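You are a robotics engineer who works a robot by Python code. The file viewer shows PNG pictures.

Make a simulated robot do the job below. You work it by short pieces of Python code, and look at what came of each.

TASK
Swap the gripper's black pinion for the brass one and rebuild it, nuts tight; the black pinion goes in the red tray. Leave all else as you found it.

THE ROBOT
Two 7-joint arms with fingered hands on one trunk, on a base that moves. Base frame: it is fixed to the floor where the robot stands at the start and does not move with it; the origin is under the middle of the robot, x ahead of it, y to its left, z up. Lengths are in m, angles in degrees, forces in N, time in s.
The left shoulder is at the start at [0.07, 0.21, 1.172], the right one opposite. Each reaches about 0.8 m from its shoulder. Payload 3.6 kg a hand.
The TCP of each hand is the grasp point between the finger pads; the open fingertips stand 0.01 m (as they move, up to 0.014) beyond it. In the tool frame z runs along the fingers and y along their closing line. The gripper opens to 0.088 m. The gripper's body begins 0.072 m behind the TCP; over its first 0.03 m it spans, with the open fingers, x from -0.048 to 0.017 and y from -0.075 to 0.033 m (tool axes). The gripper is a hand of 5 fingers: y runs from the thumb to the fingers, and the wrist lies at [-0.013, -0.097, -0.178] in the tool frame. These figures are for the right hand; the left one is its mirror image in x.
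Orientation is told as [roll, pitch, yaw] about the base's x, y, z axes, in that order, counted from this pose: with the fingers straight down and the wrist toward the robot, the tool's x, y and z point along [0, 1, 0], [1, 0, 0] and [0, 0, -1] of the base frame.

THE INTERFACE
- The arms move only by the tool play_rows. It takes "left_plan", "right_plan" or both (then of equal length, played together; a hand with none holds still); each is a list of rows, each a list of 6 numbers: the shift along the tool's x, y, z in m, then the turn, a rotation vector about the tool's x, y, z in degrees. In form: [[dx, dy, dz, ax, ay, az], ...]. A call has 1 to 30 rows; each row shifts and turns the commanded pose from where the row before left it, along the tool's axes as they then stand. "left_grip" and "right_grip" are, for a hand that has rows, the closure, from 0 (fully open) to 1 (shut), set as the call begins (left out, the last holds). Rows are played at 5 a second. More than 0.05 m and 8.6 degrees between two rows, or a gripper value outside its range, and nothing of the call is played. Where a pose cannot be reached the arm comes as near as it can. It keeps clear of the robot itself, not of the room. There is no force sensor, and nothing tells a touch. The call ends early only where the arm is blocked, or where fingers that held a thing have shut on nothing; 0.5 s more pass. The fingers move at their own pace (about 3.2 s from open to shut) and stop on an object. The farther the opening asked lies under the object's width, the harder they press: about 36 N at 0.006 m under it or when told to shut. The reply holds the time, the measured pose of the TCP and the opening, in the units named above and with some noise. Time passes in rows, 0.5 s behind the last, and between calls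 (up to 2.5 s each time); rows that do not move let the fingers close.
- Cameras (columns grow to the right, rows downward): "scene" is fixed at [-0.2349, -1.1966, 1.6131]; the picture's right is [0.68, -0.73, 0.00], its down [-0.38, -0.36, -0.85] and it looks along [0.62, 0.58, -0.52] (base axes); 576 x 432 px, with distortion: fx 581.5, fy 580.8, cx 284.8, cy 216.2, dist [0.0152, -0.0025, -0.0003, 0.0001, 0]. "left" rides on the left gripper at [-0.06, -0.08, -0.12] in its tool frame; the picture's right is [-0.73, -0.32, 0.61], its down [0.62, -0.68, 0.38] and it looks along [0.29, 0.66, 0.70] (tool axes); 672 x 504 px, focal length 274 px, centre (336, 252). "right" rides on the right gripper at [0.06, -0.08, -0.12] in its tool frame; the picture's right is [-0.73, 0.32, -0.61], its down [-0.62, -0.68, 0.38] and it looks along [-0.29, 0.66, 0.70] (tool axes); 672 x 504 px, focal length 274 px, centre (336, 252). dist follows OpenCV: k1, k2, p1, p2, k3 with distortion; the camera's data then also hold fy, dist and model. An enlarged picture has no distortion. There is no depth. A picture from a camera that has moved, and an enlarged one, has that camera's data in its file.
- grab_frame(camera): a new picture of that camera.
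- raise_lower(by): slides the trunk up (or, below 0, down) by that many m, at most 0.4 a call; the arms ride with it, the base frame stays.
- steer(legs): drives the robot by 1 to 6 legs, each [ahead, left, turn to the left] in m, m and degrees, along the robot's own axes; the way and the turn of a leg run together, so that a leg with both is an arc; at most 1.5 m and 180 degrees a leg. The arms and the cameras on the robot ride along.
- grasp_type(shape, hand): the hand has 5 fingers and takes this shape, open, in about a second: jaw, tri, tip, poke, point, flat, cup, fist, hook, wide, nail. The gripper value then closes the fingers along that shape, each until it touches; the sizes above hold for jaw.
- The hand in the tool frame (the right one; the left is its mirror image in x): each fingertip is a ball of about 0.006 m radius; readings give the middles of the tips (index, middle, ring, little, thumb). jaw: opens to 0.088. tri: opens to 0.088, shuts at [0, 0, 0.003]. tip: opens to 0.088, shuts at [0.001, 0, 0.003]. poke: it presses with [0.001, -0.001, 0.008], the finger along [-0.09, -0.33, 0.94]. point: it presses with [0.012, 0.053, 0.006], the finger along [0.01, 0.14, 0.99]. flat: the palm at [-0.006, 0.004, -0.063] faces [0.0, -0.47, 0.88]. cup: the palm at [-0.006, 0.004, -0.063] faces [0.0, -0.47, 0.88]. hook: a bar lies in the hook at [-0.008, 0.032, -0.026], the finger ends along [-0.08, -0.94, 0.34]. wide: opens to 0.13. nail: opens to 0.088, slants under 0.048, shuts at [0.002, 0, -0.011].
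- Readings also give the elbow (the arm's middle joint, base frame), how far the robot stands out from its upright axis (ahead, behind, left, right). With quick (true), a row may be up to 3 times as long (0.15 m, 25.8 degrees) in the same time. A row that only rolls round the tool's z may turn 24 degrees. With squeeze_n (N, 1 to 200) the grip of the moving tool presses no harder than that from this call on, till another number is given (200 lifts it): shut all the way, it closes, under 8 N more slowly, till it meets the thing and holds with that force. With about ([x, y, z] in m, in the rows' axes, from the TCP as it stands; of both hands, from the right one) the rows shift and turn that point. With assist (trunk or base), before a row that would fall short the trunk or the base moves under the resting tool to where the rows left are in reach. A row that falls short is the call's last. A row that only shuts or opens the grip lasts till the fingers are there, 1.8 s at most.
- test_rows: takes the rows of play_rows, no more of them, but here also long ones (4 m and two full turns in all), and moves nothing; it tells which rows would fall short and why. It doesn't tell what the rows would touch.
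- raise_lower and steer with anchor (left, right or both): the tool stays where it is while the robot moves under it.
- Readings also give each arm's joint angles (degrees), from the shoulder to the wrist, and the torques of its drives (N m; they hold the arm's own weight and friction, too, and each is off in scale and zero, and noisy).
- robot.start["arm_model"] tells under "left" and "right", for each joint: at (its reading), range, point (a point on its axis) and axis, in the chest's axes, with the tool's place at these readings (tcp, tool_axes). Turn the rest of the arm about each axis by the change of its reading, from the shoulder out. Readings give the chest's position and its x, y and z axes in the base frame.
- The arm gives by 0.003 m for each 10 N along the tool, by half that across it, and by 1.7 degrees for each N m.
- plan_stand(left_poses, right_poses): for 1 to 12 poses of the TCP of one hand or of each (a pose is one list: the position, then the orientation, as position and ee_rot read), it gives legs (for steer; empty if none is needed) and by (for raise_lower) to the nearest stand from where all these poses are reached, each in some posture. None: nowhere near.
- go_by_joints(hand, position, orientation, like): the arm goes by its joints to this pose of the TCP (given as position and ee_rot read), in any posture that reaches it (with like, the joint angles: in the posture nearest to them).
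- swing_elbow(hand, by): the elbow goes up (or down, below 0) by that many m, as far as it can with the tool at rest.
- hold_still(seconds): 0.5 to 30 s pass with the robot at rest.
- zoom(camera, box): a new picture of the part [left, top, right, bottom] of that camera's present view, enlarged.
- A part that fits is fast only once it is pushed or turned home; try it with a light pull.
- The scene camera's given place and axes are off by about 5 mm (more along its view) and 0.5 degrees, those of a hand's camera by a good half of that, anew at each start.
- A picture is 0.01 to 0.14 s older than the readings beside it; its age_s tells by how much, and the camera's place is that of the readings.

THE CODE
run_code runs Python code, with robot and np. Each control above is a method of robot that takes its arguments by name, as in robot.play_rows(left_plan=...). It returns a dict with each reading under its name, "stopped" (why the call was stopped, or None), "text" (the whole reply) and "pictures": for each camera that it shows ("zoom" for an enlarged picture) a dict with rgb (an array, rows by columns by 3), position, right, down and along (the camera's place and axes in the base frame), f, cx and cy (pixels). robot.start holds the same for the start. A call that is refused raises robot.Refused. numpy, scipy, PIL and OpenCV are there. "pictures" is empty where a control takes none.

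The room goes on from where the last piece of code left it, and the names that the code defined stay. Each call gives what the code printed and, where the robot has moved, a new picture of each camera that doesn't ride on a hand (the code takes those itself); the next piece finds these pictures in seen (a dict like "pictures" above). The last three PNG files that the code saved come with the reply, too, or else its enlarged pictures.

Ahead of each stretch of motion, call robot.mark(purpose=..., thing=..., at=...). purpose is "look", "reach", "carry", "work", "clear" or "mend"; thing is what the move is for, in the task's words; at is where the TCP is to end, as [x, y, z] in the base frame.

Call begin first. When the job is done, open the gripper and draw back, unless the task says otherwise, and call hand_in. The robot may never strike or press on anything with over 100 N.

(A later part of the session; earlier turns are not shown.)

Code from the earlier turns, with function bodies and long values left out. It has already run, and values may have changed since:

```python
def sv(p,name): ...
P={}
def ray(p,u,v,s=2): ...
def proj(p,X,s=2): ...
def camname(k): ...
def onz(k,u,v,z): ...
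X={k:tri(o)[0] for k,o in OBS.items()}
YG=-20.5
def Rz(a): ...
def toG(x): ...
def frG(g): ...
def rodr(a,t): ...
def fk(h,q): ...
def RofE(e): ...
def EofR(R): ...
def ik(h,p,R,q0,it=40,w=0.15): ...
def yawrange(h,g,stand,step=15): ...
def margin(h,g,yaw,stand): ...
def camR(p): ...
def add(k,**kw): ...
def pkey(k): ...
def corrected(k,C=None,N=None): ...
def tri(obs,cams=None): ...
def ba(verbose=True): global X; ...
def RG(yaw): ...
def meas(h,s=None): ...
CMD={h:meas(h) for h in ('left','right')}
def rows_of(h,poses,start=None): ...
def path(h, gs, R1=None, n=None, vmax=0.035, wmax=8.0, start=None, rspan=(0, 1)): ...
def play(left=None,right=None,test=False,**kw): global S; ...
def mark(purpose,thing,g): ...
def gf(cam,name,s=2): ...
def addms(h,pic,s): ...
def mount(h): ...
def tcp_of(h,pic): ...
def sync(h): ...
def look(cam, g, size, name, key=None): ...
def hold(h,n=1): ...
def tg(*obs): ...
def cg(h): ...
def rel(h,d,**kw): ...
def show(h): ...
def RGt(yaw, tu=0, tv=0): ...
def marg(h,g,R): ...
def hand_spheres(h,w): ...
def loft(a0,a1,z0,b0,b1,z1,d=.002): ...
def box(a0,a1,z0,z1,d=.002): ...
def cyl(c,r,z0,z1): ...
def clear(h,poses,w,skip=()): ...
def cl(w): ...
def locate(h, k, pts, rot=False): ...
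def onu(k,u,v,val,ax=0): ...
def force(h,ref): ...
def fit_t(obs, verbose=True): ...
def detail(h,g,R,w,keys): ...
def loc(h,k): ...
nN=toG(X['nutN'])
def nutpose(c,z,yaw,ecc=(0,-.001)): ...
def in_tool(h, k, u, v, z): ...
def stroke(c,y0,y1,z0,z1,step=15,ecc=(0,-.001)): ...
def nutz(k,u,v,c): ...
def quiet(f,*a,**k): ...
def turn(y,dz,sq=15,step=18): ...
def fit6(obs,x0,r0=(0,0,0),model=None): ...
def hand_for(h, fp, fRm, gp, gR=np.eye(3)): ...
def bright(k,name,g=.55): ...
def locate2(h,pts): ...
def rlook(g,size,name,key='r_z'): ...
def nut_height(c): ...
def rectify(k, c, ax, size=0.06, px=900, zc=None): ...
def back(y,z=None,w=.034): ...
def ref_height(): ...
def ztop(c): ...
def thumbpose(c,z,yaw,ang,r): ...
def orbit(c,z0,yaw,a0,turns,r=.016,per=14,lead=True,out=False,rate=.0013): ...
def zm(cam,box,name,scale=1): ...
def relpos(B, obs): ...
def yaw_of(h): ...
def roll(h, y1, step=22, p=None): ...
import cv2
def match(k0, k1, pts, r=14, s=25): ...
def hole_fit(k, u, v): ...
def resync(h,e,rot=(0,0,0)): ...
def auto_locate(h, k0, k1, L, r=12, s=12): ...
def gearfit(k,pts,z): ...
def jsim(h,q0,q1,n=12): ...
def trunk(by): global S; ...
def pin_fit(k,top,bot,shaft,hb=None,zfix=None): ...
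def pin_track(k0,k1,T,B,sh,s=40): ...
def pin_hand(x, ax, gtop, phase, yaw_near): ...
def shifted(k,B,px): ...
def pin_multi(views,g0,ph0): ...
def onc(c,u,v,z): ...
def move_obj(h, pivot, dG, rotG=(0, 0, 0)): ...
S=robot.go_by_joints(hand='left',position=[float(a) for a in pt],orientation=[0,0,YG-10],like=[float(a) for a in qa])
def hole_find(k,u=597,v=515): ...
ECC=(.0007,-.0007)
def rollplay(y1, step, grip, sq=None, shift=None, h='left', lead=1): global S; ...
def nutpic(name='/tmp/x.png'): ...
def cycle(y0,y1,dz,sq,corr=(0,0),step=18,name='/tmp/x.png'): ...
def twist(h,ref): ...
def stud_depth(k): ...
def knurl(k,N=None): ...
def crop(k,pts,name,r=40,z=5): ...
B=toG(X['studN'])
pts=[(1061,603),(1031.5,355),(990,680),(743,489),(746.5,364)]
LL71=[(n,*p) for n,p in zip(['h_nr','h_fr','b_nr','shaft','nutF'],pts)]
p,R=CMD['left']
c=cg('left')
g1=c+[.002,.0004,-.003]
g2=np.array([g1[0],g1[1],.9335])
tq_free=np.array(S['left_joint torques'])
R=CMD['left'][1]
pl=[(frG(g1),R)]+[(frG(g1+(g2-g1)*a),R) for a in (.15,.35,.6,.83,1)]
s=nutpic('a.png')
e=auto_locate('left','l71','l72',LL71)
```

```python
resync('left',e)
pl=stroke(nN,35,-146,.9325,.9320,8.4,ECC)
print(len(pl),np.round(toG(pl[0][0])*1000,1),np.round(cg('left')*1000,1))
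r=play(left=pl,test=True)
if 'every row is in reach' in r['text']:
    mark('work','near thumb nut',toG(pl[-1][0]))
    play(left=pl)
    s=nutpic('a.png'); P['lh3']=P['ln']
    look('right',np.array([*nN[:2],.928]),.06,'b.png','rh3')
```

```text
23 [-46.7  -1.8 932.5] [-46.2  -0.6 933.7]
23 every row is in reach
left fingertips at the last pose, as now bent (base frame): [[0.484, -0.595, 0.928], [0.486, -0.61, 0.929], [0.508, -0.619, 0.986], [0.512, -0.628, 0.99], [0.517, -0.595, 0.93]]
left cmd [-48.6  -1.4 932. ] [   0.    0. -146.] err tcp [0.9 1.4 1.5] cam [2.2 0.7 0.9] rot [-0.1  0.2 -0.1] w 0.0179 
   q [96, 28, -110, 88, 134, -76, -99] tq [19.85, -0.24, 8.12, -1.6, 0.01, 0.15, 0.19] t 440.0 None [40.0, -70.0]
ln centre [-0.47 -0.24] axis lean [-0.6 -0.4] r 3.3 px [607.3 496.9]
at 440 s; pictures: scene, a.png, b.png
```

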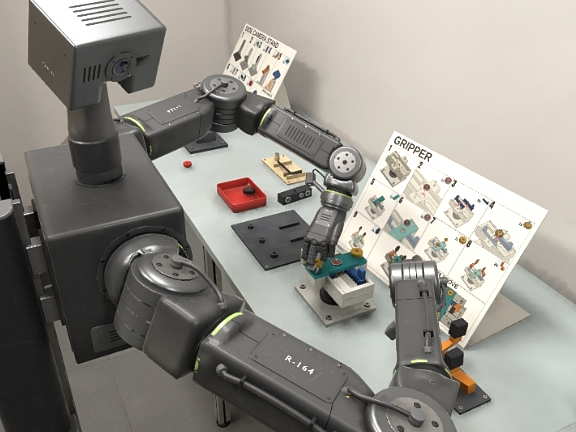

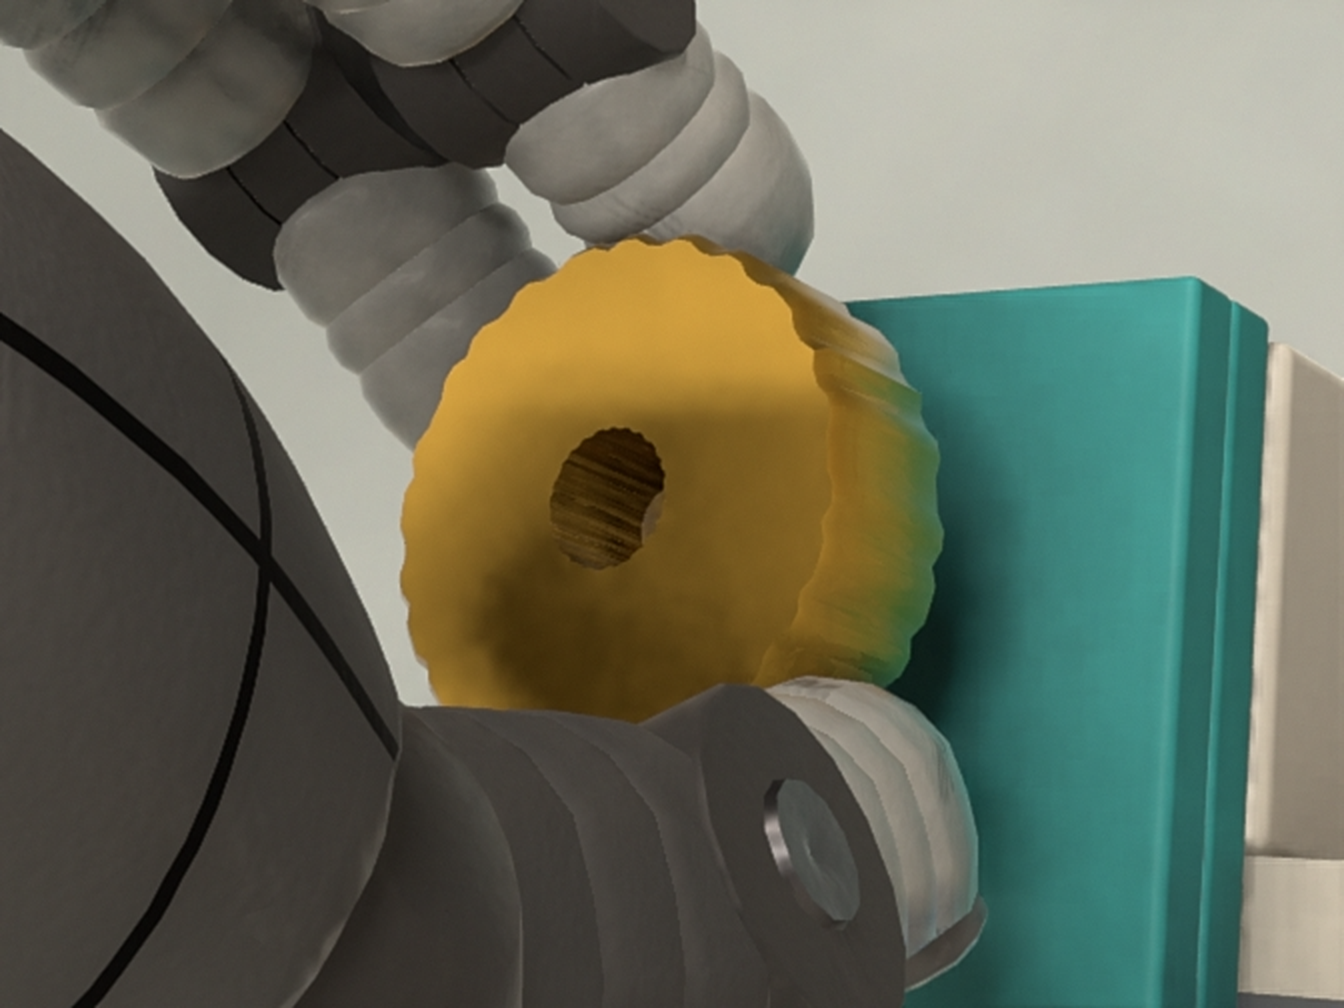

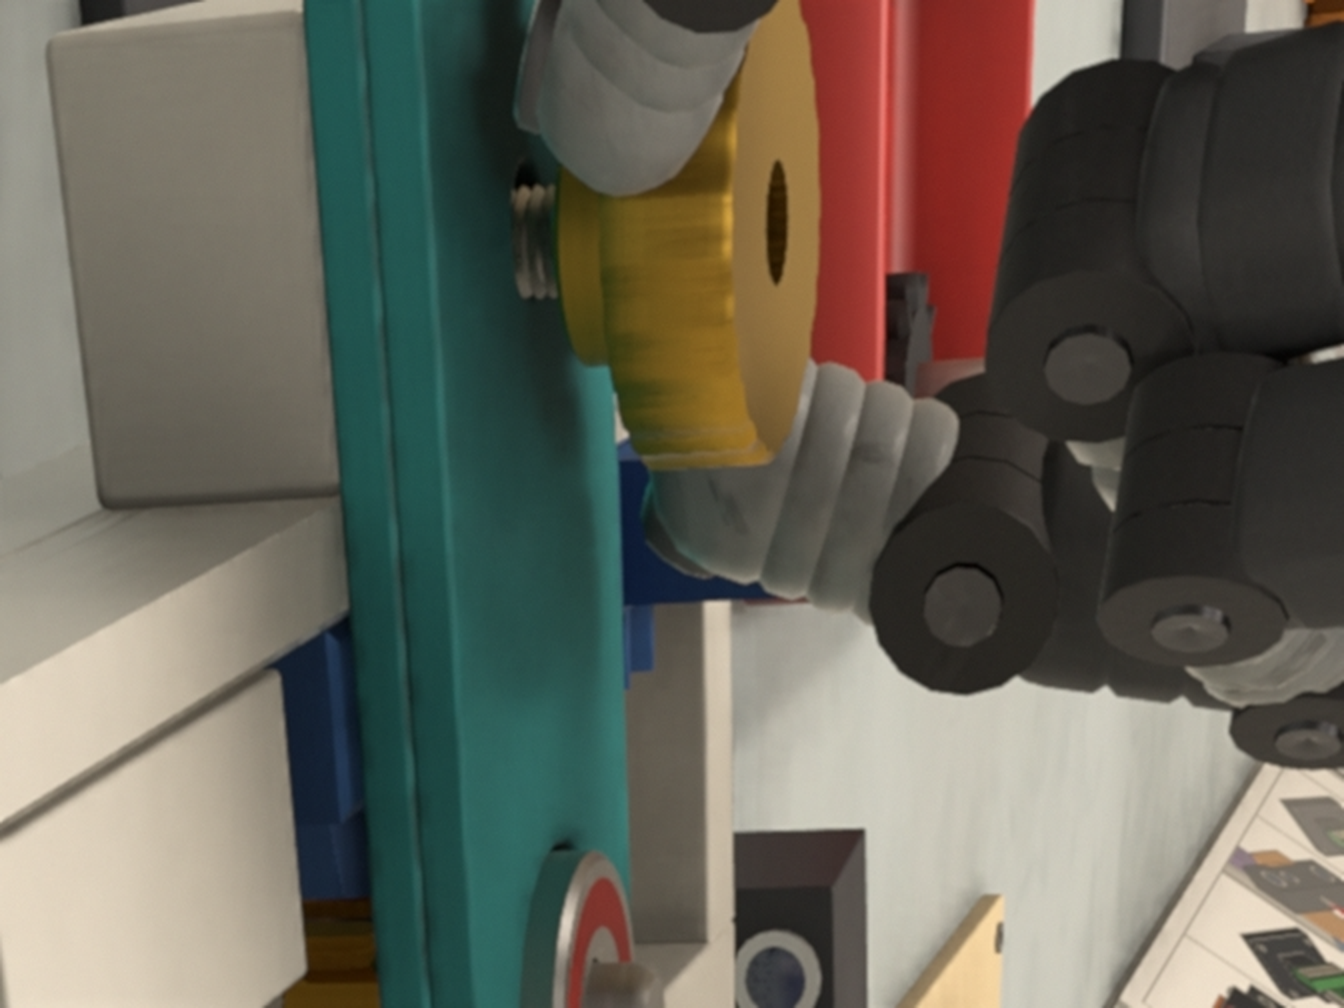

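```python
s1,s2=cycle(35,-146,-.0005,10,name='a.png')
look('right',np.array([*nN[:2],.928]),.06,'b.png','rh3')
def offG(s,yaw): return (Rz(YG).T@RG(yaw)@np.array([s[0]-ECC[0],s[1]-ECC[1],0]))[:2]*1000
print(offG(s1,35),offG(s2,-146)); show('left')
```

```text
ln centre [ 1.12 -0.46] axis lean [0.3 0. ] r 3.31 px [582.9 520.6]
0.0181 [21.89, -0.01, 8.81, -2.8, -0.04, 0.06, 0.22] 448.2
ln centre [0.61 1.6 ] axis lean [ 9.8 -7.8] r 2.95 px [579.2 487.2]
[-0.0458  0.4762] [-1.9567 -1.2062]
left cmd [-48.6  -1.4 931.5] [   0.    0. -146.] err tcp [ 0.5  1.8 -0.6] cam [-0.4  0.7  0. ] rot [-0.3 -0.3 -0.3] w 0.0181 
   q [94, 29, -108, 88, 133, -76, -98] tq [21.89, -0.01, 8.81, -2.8, -0.04, 0.06, 0.22] t 448.2 None [40.0, -70.0]
at 448 s; pictures: scene, a.png, b.png
```

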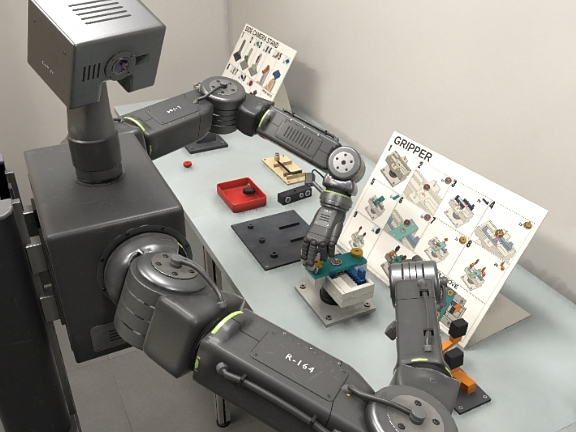

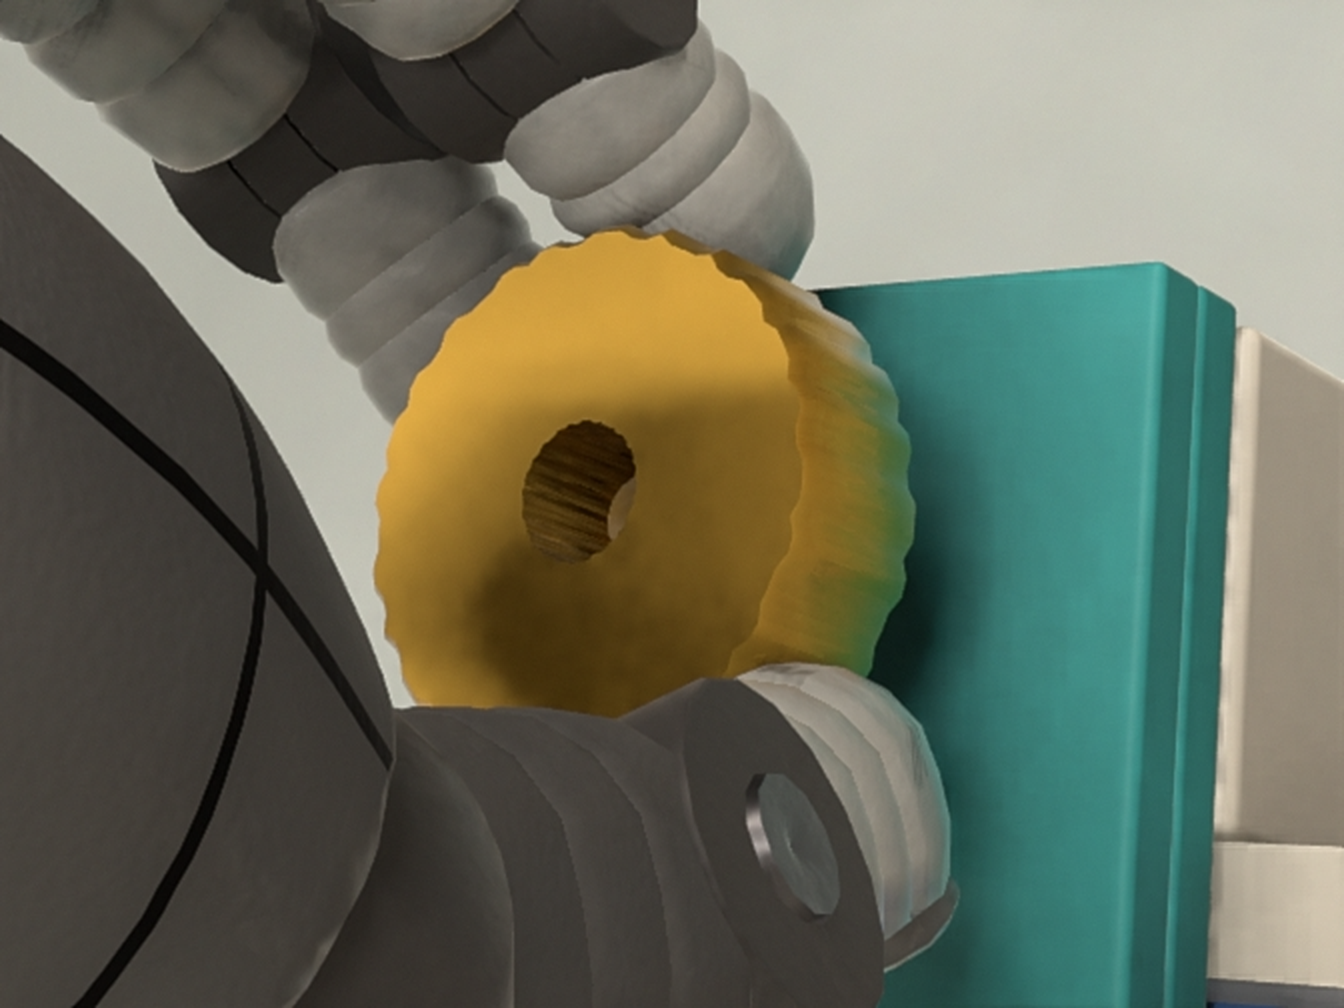

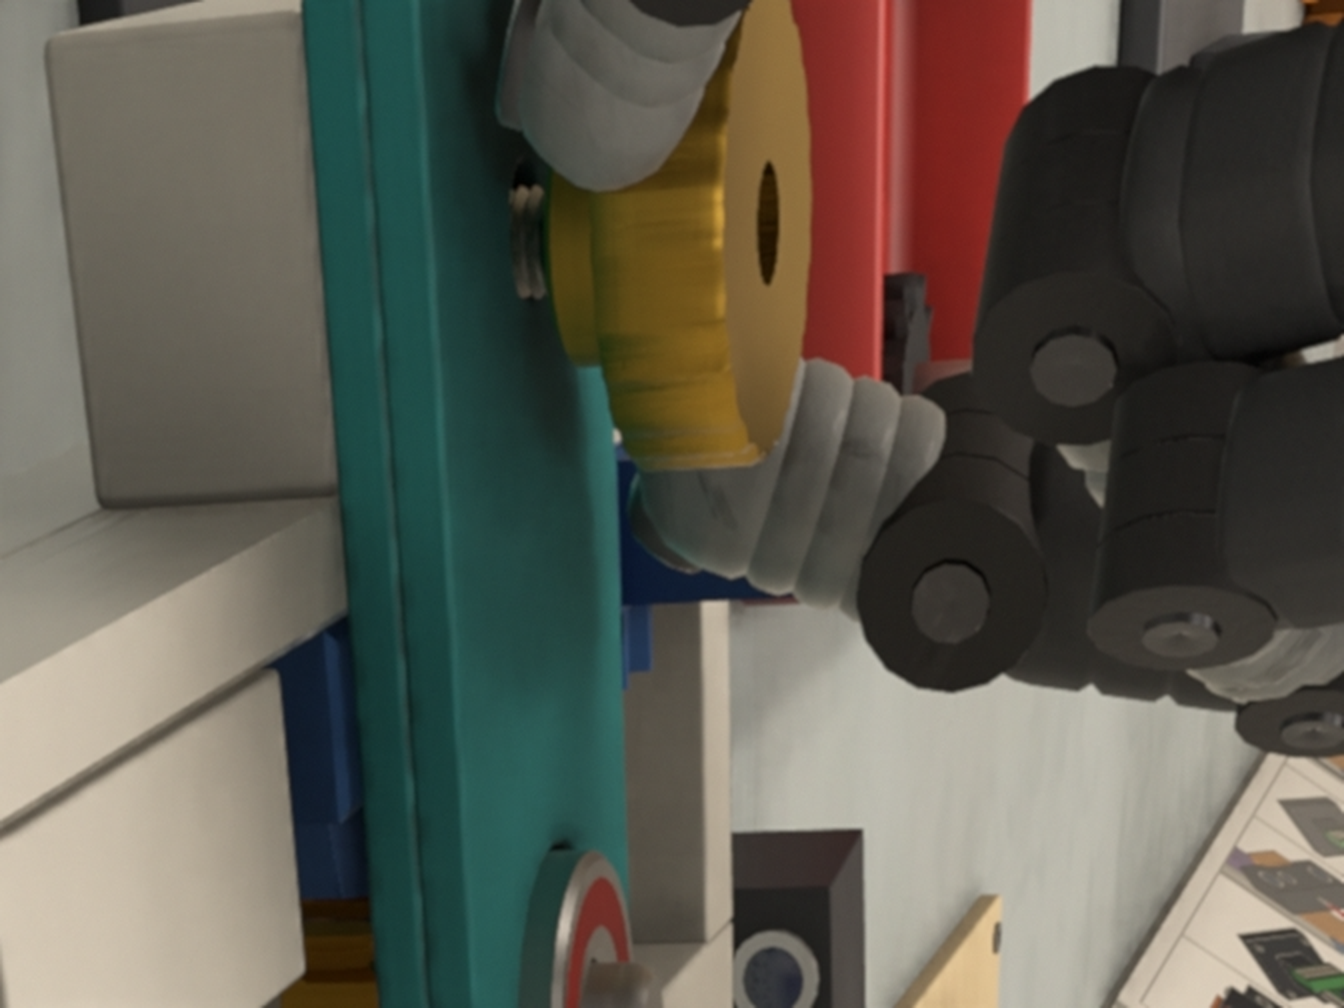

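```python
def hole_px(k,u=597,v=515):
    im=P[k]['rgb'].astype(np.float32); r=cv2.GaussianBlur(im[...,0]-im[...,2],(0,0),1)
    t=np.zeros((91,81),np.float32)+1; cv2.ellipse(t,(40,45),(27,36),20,0,360,0,-1)
    x0,y0=int(u/2)-110,int(v/2)-110; m=cv2.matchTemplate(r[y0:y0+221,x0:x0+221],t,cv2.TM_CCOEFF_NORMED); _,sc,_,(i,j)=cv2.minMaxLoc(m)
    uv=(2*(x0+i+40)+1,2*(y0+j+45)+1); p,R=tcp_of('left',P[k]); o,d=ray(corrected(k,N={}),*uv); o=R.T@(o-p); d=R.T@d
    x=o+d*(-.0015-o[2])/d[2]; print('hole',uv,round(sc,2),np.round(x[:2]*1000,2)); return x
for k in ['ln','lh3','lh2','lu4']: hole_px(k)
def nutpic(name='/tmp/x.png'):
    P['ln']=zm('left',[290,265,402,349],name,2); return hole_px('ln')
s1,s2=cycle(35,-146,0,10,corr=(-.0007,-.0002)); print(offG(s1,35),offG(s2,-146))
for i in range(2):
    s1,s2=cycle(35,-146,-.0005,10,name='a.png'); print(offG(s1,35),offG(s2,-146))
look('right',np.array([*nN[:2],.928]),.06,'b.png','rh3'); show('left')
```

```text
hole (581, 493) 0.77 [0.67 0.85]
hole (609, 499) 0.81 [-0.56 -0.35]
hole (601, 519) 0.96 [ 0.22 -0.95]
hole (603, 523) 0.95 [ 0.2  -1.19]
hole (599, 513) 0.94 [ 0.2  -0.62]
0.0192 [20.48, -1.04, 8.82, -1.31, 0.35, 0.3, 0.23] 456.4
hole (597, 489) 0.78 [-0.19  0.48]
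[ 0.3527 -0.3688] [-1.4766  0.0718]
hole (597, 501) 0.95 [ 0.05 -0.04]
0.0181 [19.3, -1.56, 9.45, -0.25, 0.52, 0.52, 0.24] 464.8
hole (603, 501) 0.79 [-0.24 -0.24]
[ 0.9139 -0.1489] [-0.9058  0.5172]
hole (577, 501) 0.95 [1.02 0.64]
0.0195 [20.38, -1.81, 9.51, -0.57, 0.66, 0.57, 0.17] 473.7
hole (569, 509) 0.78 [1.57 0.56]
[0.9114 1.033 ] [-0.5582 -1.4285]
left cmd [-49.3  -1.6 930.5] [   0.    0. -146.] err tcp [ 0.2  2.5 -1.3] cam [ 1.8  2.2 -0.3] rot [-0.2 -0.3 -0.2] w 0.0195 
   q [94, 29, -108, 89, 132, -76, -98] tq [20.38, -1.81, 9.51, -0.57, 0.66, 0.57, 0.17] t 473.7 None [40.0, -70.0]
at 474 s; pictures: scene, a.png, b.png
```

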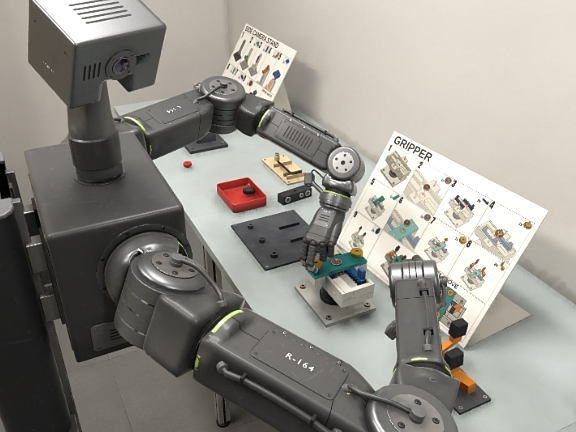

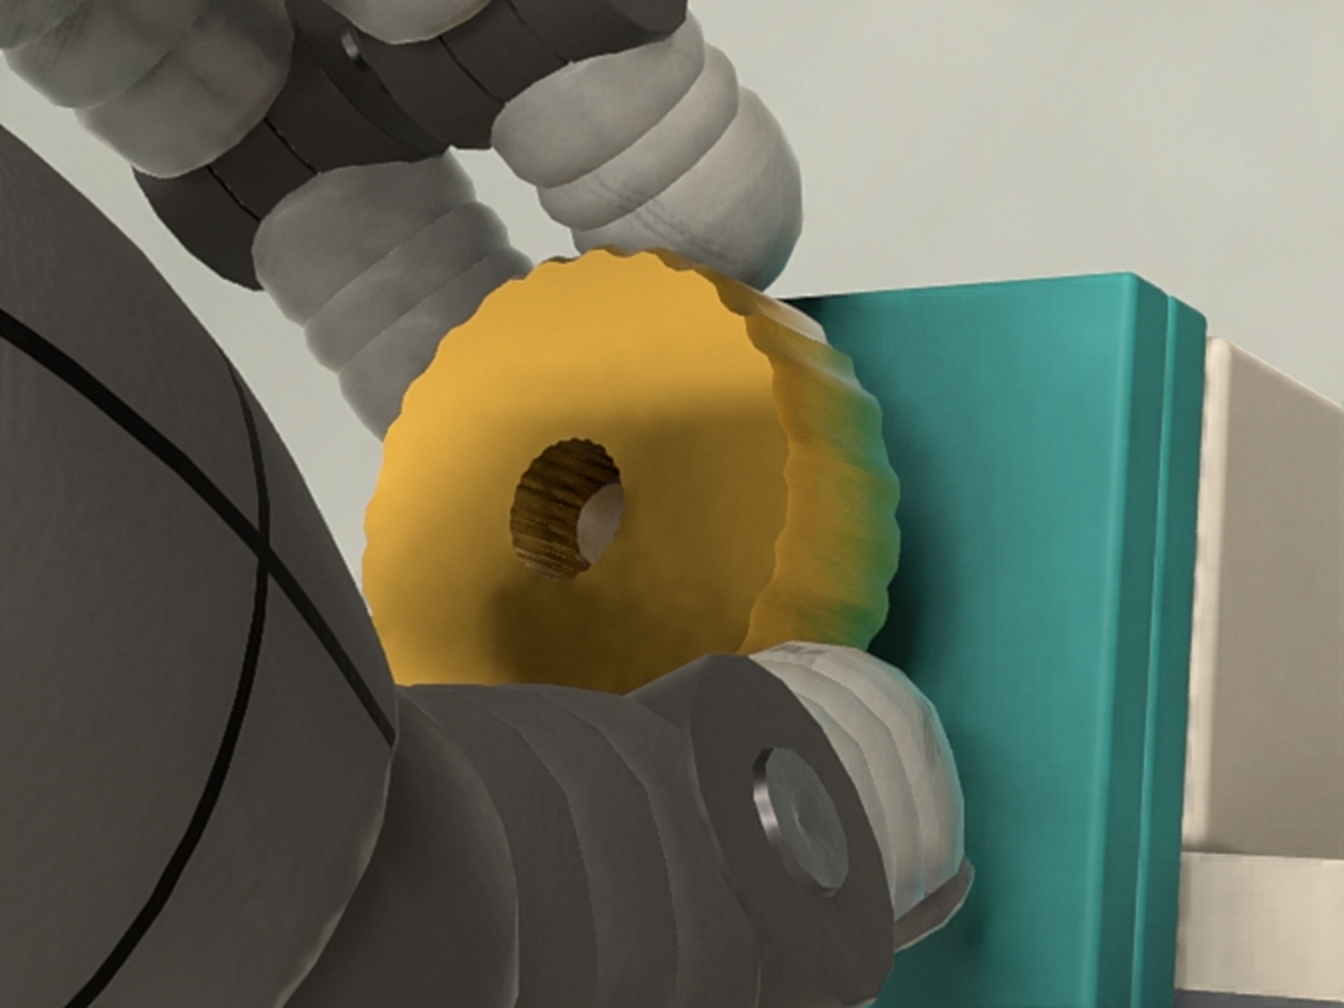

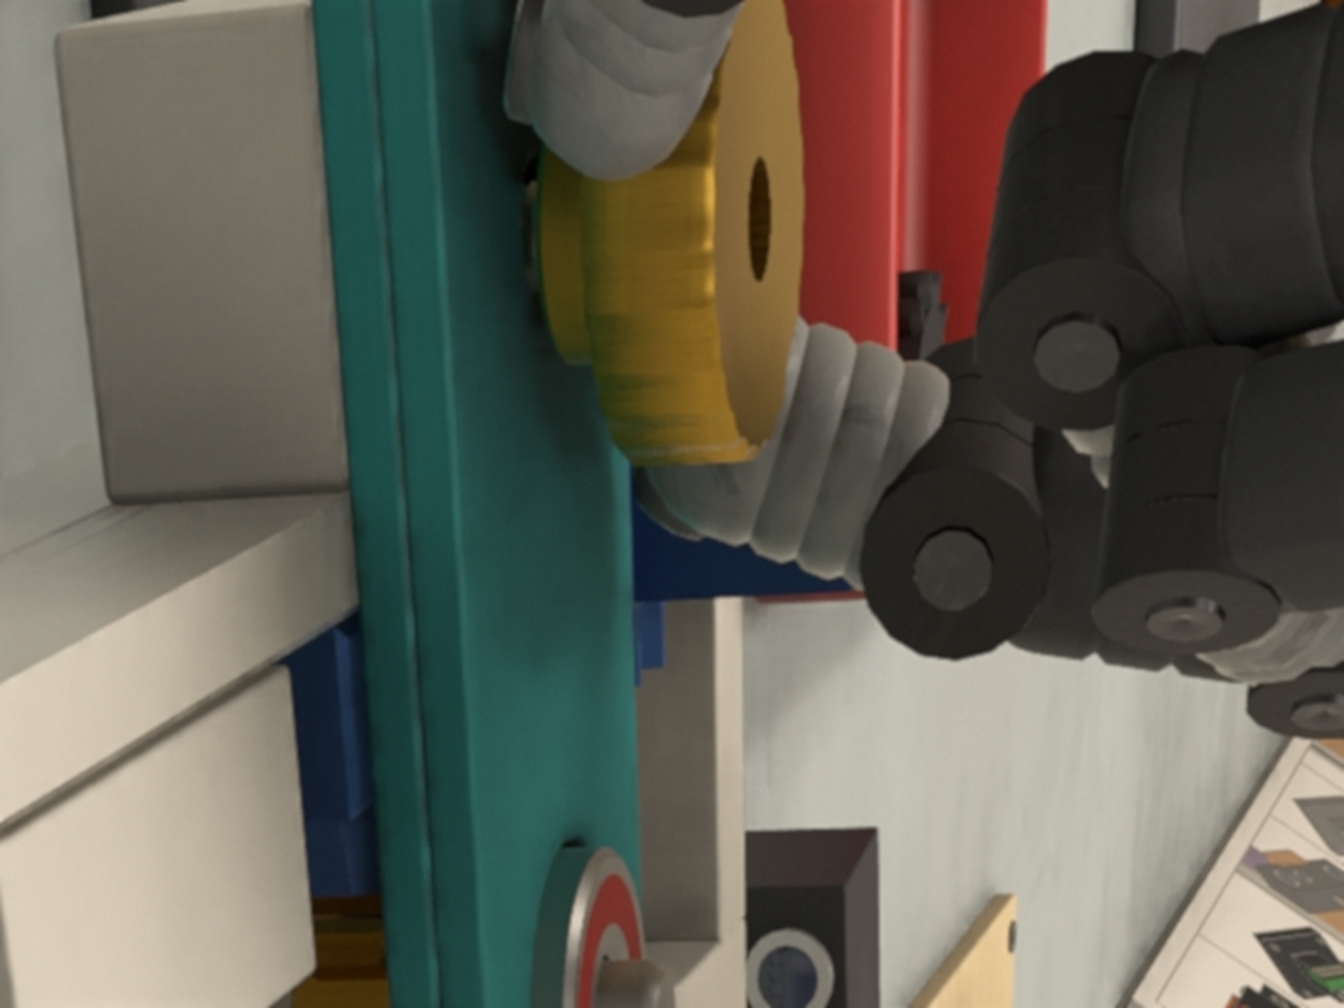

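```python
s1,s2=cycle(35,-146,.0003,10); print(offG(s1,35),offG(s2,-146))
rollplay(35,22,cl(.035),shift=[0,0,-.0004]); s1=nutpic('a.png'); print(offG(s1,35)); hole_find('ln'); print(stud_depth('ln'))
for k in ['ln0','ln1']:
    try: print(k,np.round(toG(tcp_of('left',P[k])[0])*1000,1),stud_depth(k))
    except Exception as ex: print(ex)
```

```text
hole (607, 511) 0.95 [-0.22 -0.81]
0.0181 [19.77, -0.97, 8.68, -1.13, 0.26, 0.41, 0.11] 482.1
hole (591, 515) 0.84 [ 0.63 -0.45]
[ 0.4374 -0.8122] [-0.248  -0.0877]
hole (591, 509) 0.94 [ 0.52 -0.19]
[0.5273 0.1436]
ln centre [ 0.62 -0.08] axis lean [0.7 0.9] r 3.25 px [589.1 509.1]
3.05
ln0 [-47.9  -2.4 933.6] 1.05
ln1 [-46.1  -2.7 952.1] 4.37
at 486 s; pictures: scene, a.png
```

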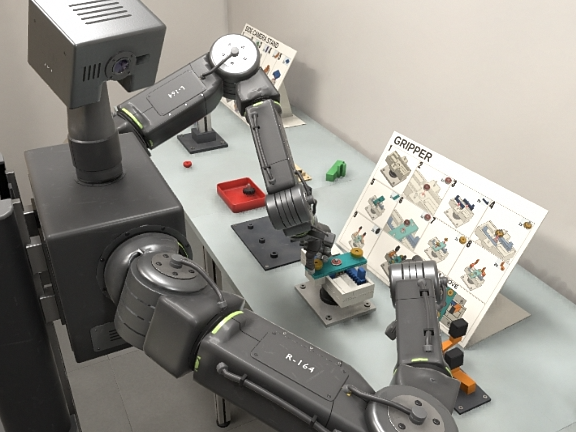

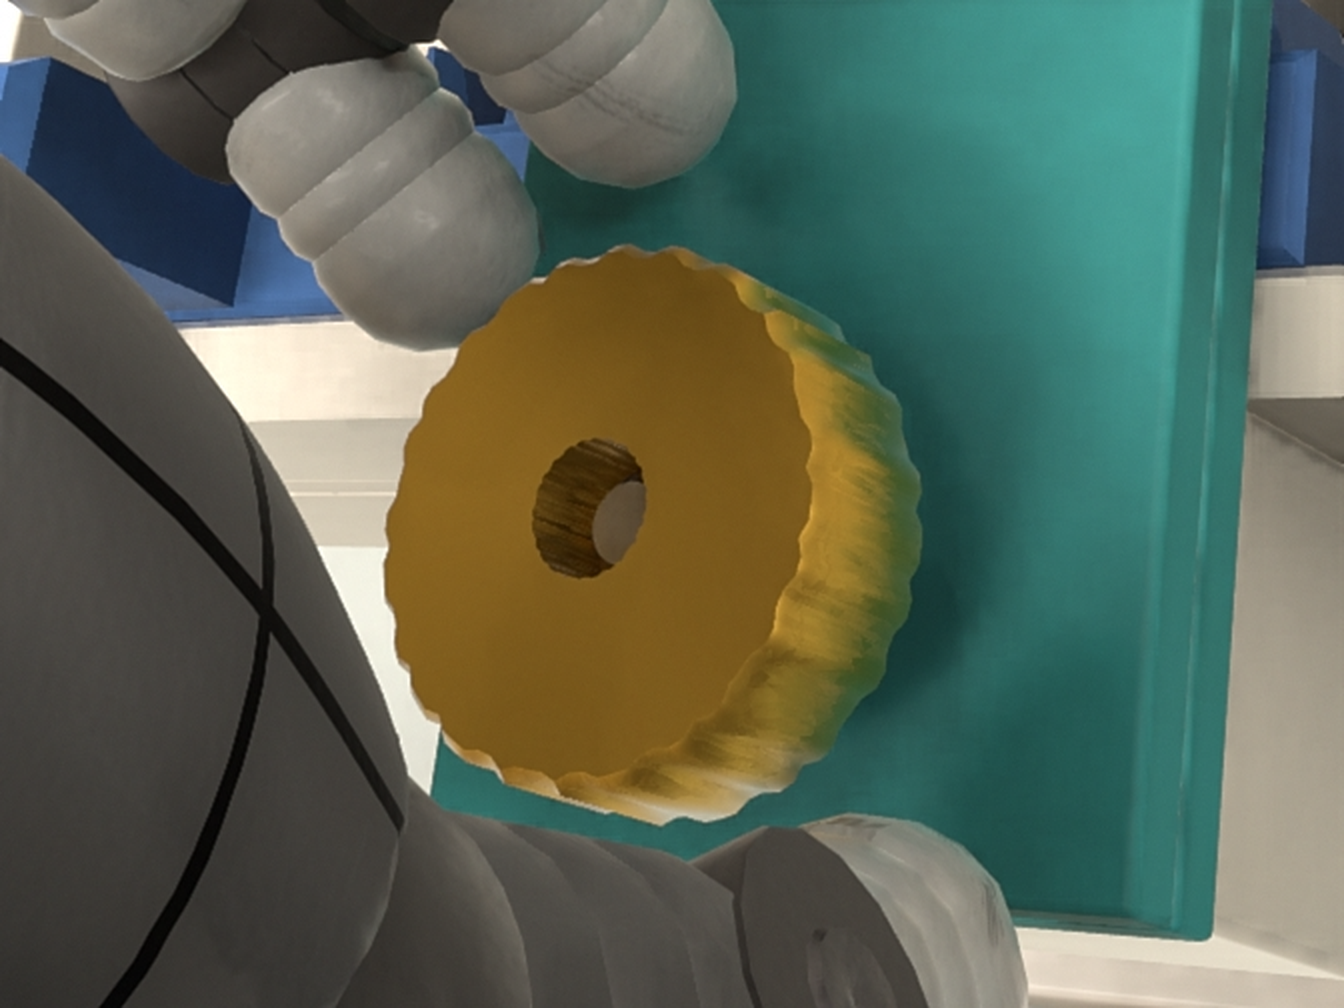

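```python
rollplay(-146,18,1.0,10); print(S['left_width'],S['left_joint torques']); s2=nutpic(); print(offG(s2,-146))
assert np.abs(s2[:2]-[.0005,-.0006]).max()<.003
s1,s2=cycle(35,-105,-.0005,10); print(offG(s1,35),offG(s2,-105))
rollplay(35,22,cl(.035),shift=[0,0,-.0005]); s1=nutpic('a.png'); print(offG(s1,35)); hole_find('ln'); print(stud_depth('ln'), knurl('ln',24)); P['lv0']=P['ln']; show('left')
look('right',np.array([*nN[:2],.928]),.06,'b.png','rh3')
```

```text
0.0187 [21.26, -0.85, 9.03, -2.5, 0.27, 0.65, 0.12]
hole (589, 509) 0.83 [ 0.61 -0.12]
[-0.5314 -0.2522]
hole (583, 519) 0.93 [ 1.1  -0.35]
0.0197 [18.37, -1.24, 11.74, -1.83, 0.23, 1.58, 0.14] 497.7
hole (569, 515) 0.85 [1.7 0.3]
[0.0569 0.5289] [ 0.7114 -1.2216]
hole (611, 513) 0.91 [-0.37 -1.03]
[ 0.3452 -1.0625]
ln centre [-0.29 -0.91] axis lean [ 0.3 -0.3] r 3.27 px [609.3 512.8]
2.21 2.321942661797959
left cmd [-47.4  -2.  929.4] [ 0.  0. 35.] err tcp [ 0.5  1.3 -0.2] cam [ 1.9 -0.9 -0. ] rot [ 0.1 -0.3 -0.2] w 0.0358 
   q [114, 13, -126, 121, 70, -81, 144] tq [16.69, 0.64, 6.17, -2.26, -0.35, -0.46, 0.3] t 501.1 None [90.0, -70.0]
at 501 s; pictures: scene, a.png, b.png
```

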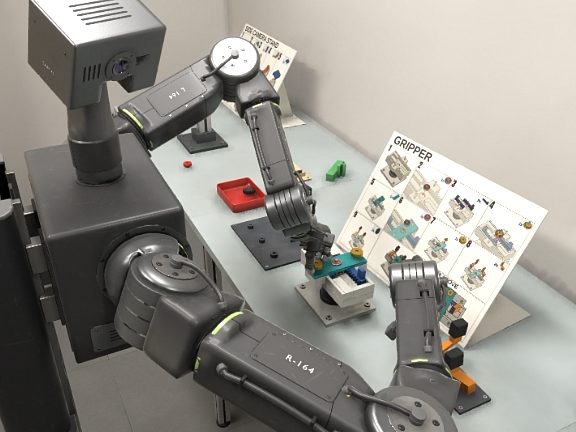

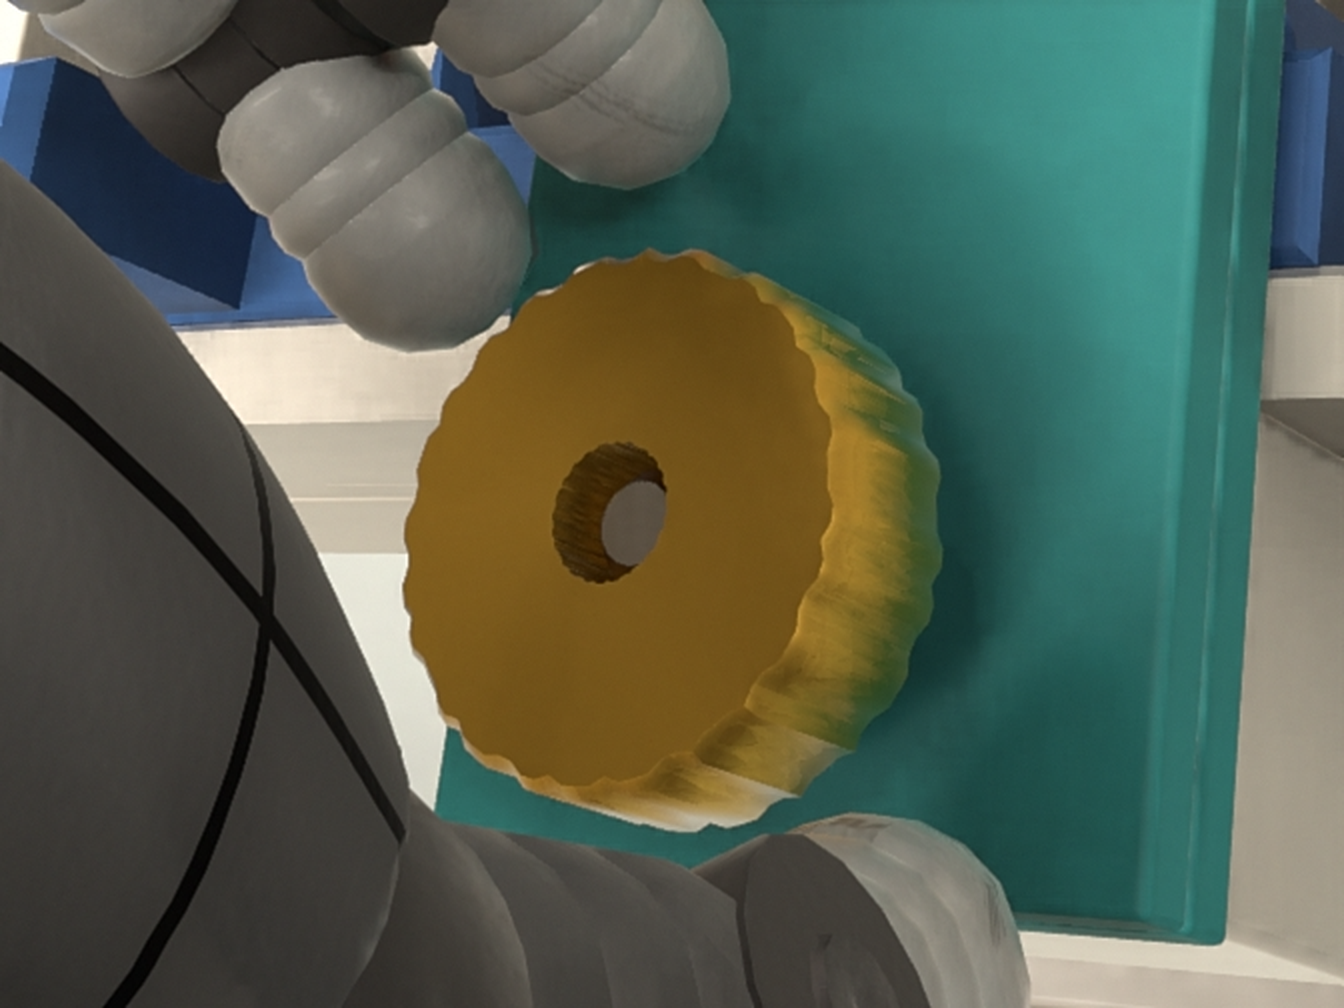

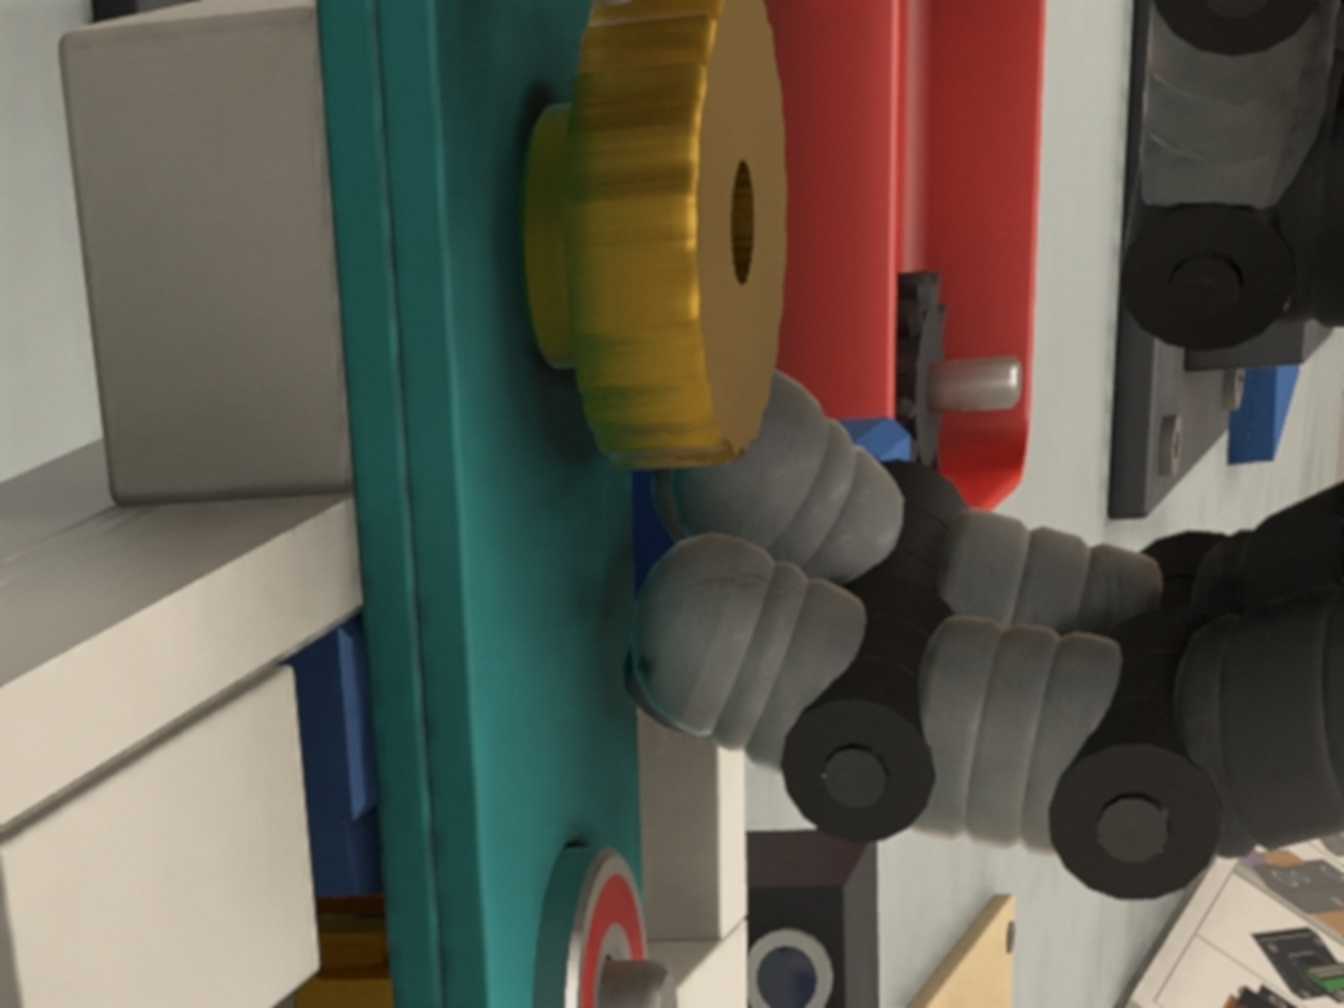

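```python
def rollpre(y1,step,grip,sq,pre,h='left'):
    global S
    d=yaw_of(h)-y1; n=1
    while True:
        w=np.minimum(1,np.minimum(np.arange(n)+1,n-np.arange(n))/2.)
        if w.max()/w.sum()*abs(d)<=step: break
        n+=1
    a=w/w.sum()*d; p,R=CMD[h]; e=np.array([*ECC,0]); sh=Rz(YG)@np.array(pre); c=p+R@e+sh
    rows=[[*map(float,R.T@sh),0,0,0],[0.]*6]+[[0,0,0,0,0,float(x)] for x in a]
    S=robot.play_rows(**{h+'_plan':rows,'about':[float(x) for x in e],h+'_grip':grip,'squeeze_n':sq}); R=R@Rz(d); CMD[h]=(c-R@e,R)
    if S['stopped']: print(S['text']); raise RuntimeError('stopped')
rollpre(-50,8.4,1.0,200,[.0003,-.0008,0])
s1=nutpic('a.png'); P['lv1']=P['ln']; hole_find('ln'); print(stud_depth('ln'), knurl('ln',24)); show('left')
for k in ['lt0','lt1','lt2','lt3','lt4','lu0','lu1','lu2','lu3','lu4']:
    R=tcp_of('left',P[k])[1]; y=(Rz(YG).T@R)[:,1]
    print(k,round(np.degrees(np.arctan2(y[1],y[0]))),stud_depth(k),round(knurl(k,24),1))
```

```text
hole (677, 639) 0.83 [-1.03 -8.38]
ln centre [-0.88 -8.02] axis lean [0.1 0.5] r 3.28 px [672.7 634.8]
2.12 -1.3544375524401593
left cmd [-48.1  -3.6 929.4] [  0.   0. -50.] err tcp [ 2.9 -5.3 -0.7] cam [ 5.  -4.4  0.6] rot [ 0.  -0.  -0.2] w 0.0086 
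   q [110, 40, -127, 124, 57, -33, 52] tq [13.62, 1.54, 2.73, 1.0, 0.54, -1.47, 0.14] t 505.4 None [10.0, -160.0]
lt0 -60 2.11 1.8
lt1 -95 2.0 -0.3
lt2 -125 1.96 6.6
lt3 -30 2.01 -4.1
lt4 -60 1.92 -2.0
lu0 -72 1.89 -1.7
lu1 -84 1.89 -0.0
lu2 -104 1.83 -3.8
lu3 -124 1.78 0.2
lu4 -124 1.9 -2.0
at 506 s; pictures: scene, a.png
```

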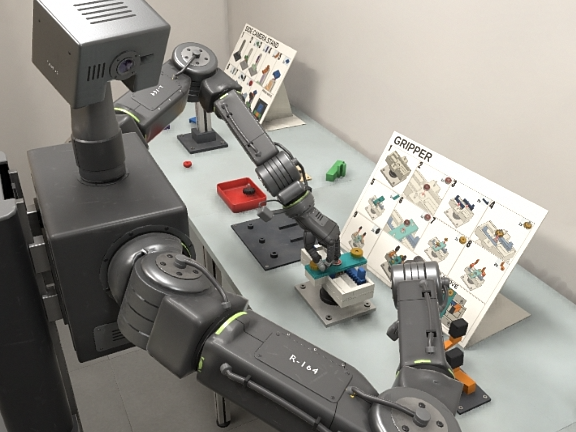

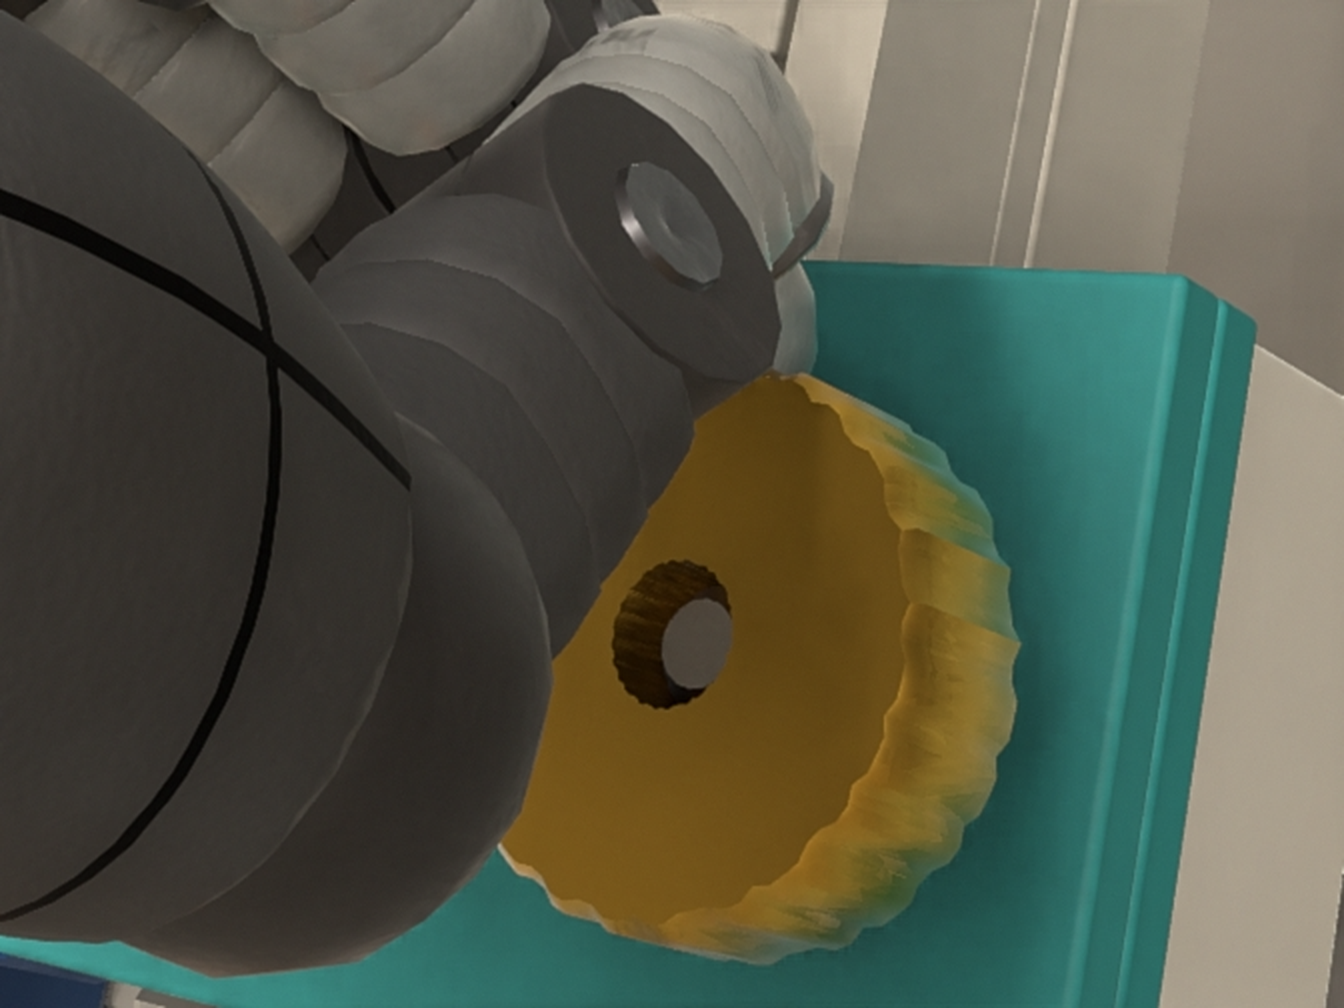

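```python
look('right',np.array([*nN[:2],.935]),.1,'a.png','rh4'); look('scene',np.array([*nN[:2],.932]),.1,'b.png','sh4'); P['l73']=gf('left','c.png',2)
print(S['text'])
```

```text
clock: 505.4
left_position: [0.4991, -0.608, 0.9287]
left_ee_rot: [0.0, 0.1, -70.7]
left_width: 0.0086
left_shape: tri
left_fingertips: [[-0.0058, 0.0058, 0.001], [0.0075, 0.0071, 0.0004], [0.0205, -0.0036, -0.0542], [0.0314, -0.005, -0.0604], [-0.011, 0.0076, -0.0073]]
left_joint angles: [110.4, 40.5, -127.2, 124.5, 57.2, -32.8, 52.1]
left_joint torques: [13.62, 1.54, 2.73, 1.0, 0.54, -1.47, 0.14]
left_elbow: [0.4901, -0.2476, 1.2485]
right_position: [0.5249, -0.8347, 0.9607]
right_ee_rot: [-44.8, -0.3, 69.4]
right_width: 0.053
right_shape: tri
right_fingertips: [[0.0066, 0.0307, 0.0038], [-0.0091, 0.0318, 0.0039], [-0.0207, -0.0063, -0.0468], [-0.031, -0.0069, -0.0525], [-0.0001, -0.0334, 0.0025]]
right_joint angles: [67.7, 60.0, -77.6, 116.4, 64.3, -33.8, -43.6]
right_joint torques: [10.69, 2.82, 5.86, 0.84, 0.03, 0.52, -0.02]
right_elbow: [0.123, -1.0238, 1.1118]
left joints allow a turn about the tool's z of: [10.0, -160.0]
trunk travel left (down, up): [-0.709, 0.231]
robot x, y, heading: [0.0631, -0.5096, -20.7]
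stands out: [0.565, 0.267, 0.462, 0.535]
chest position: [0.0662, -0.5122, 1.1742]
chest axes: [[0.9356, -0.3529, -0.0047], [0.3529, 0.9356, 0.0038], [0.0031, -0.0052, 1.0]]
at 506 s; pictures: a.png, b.png, c.png
```

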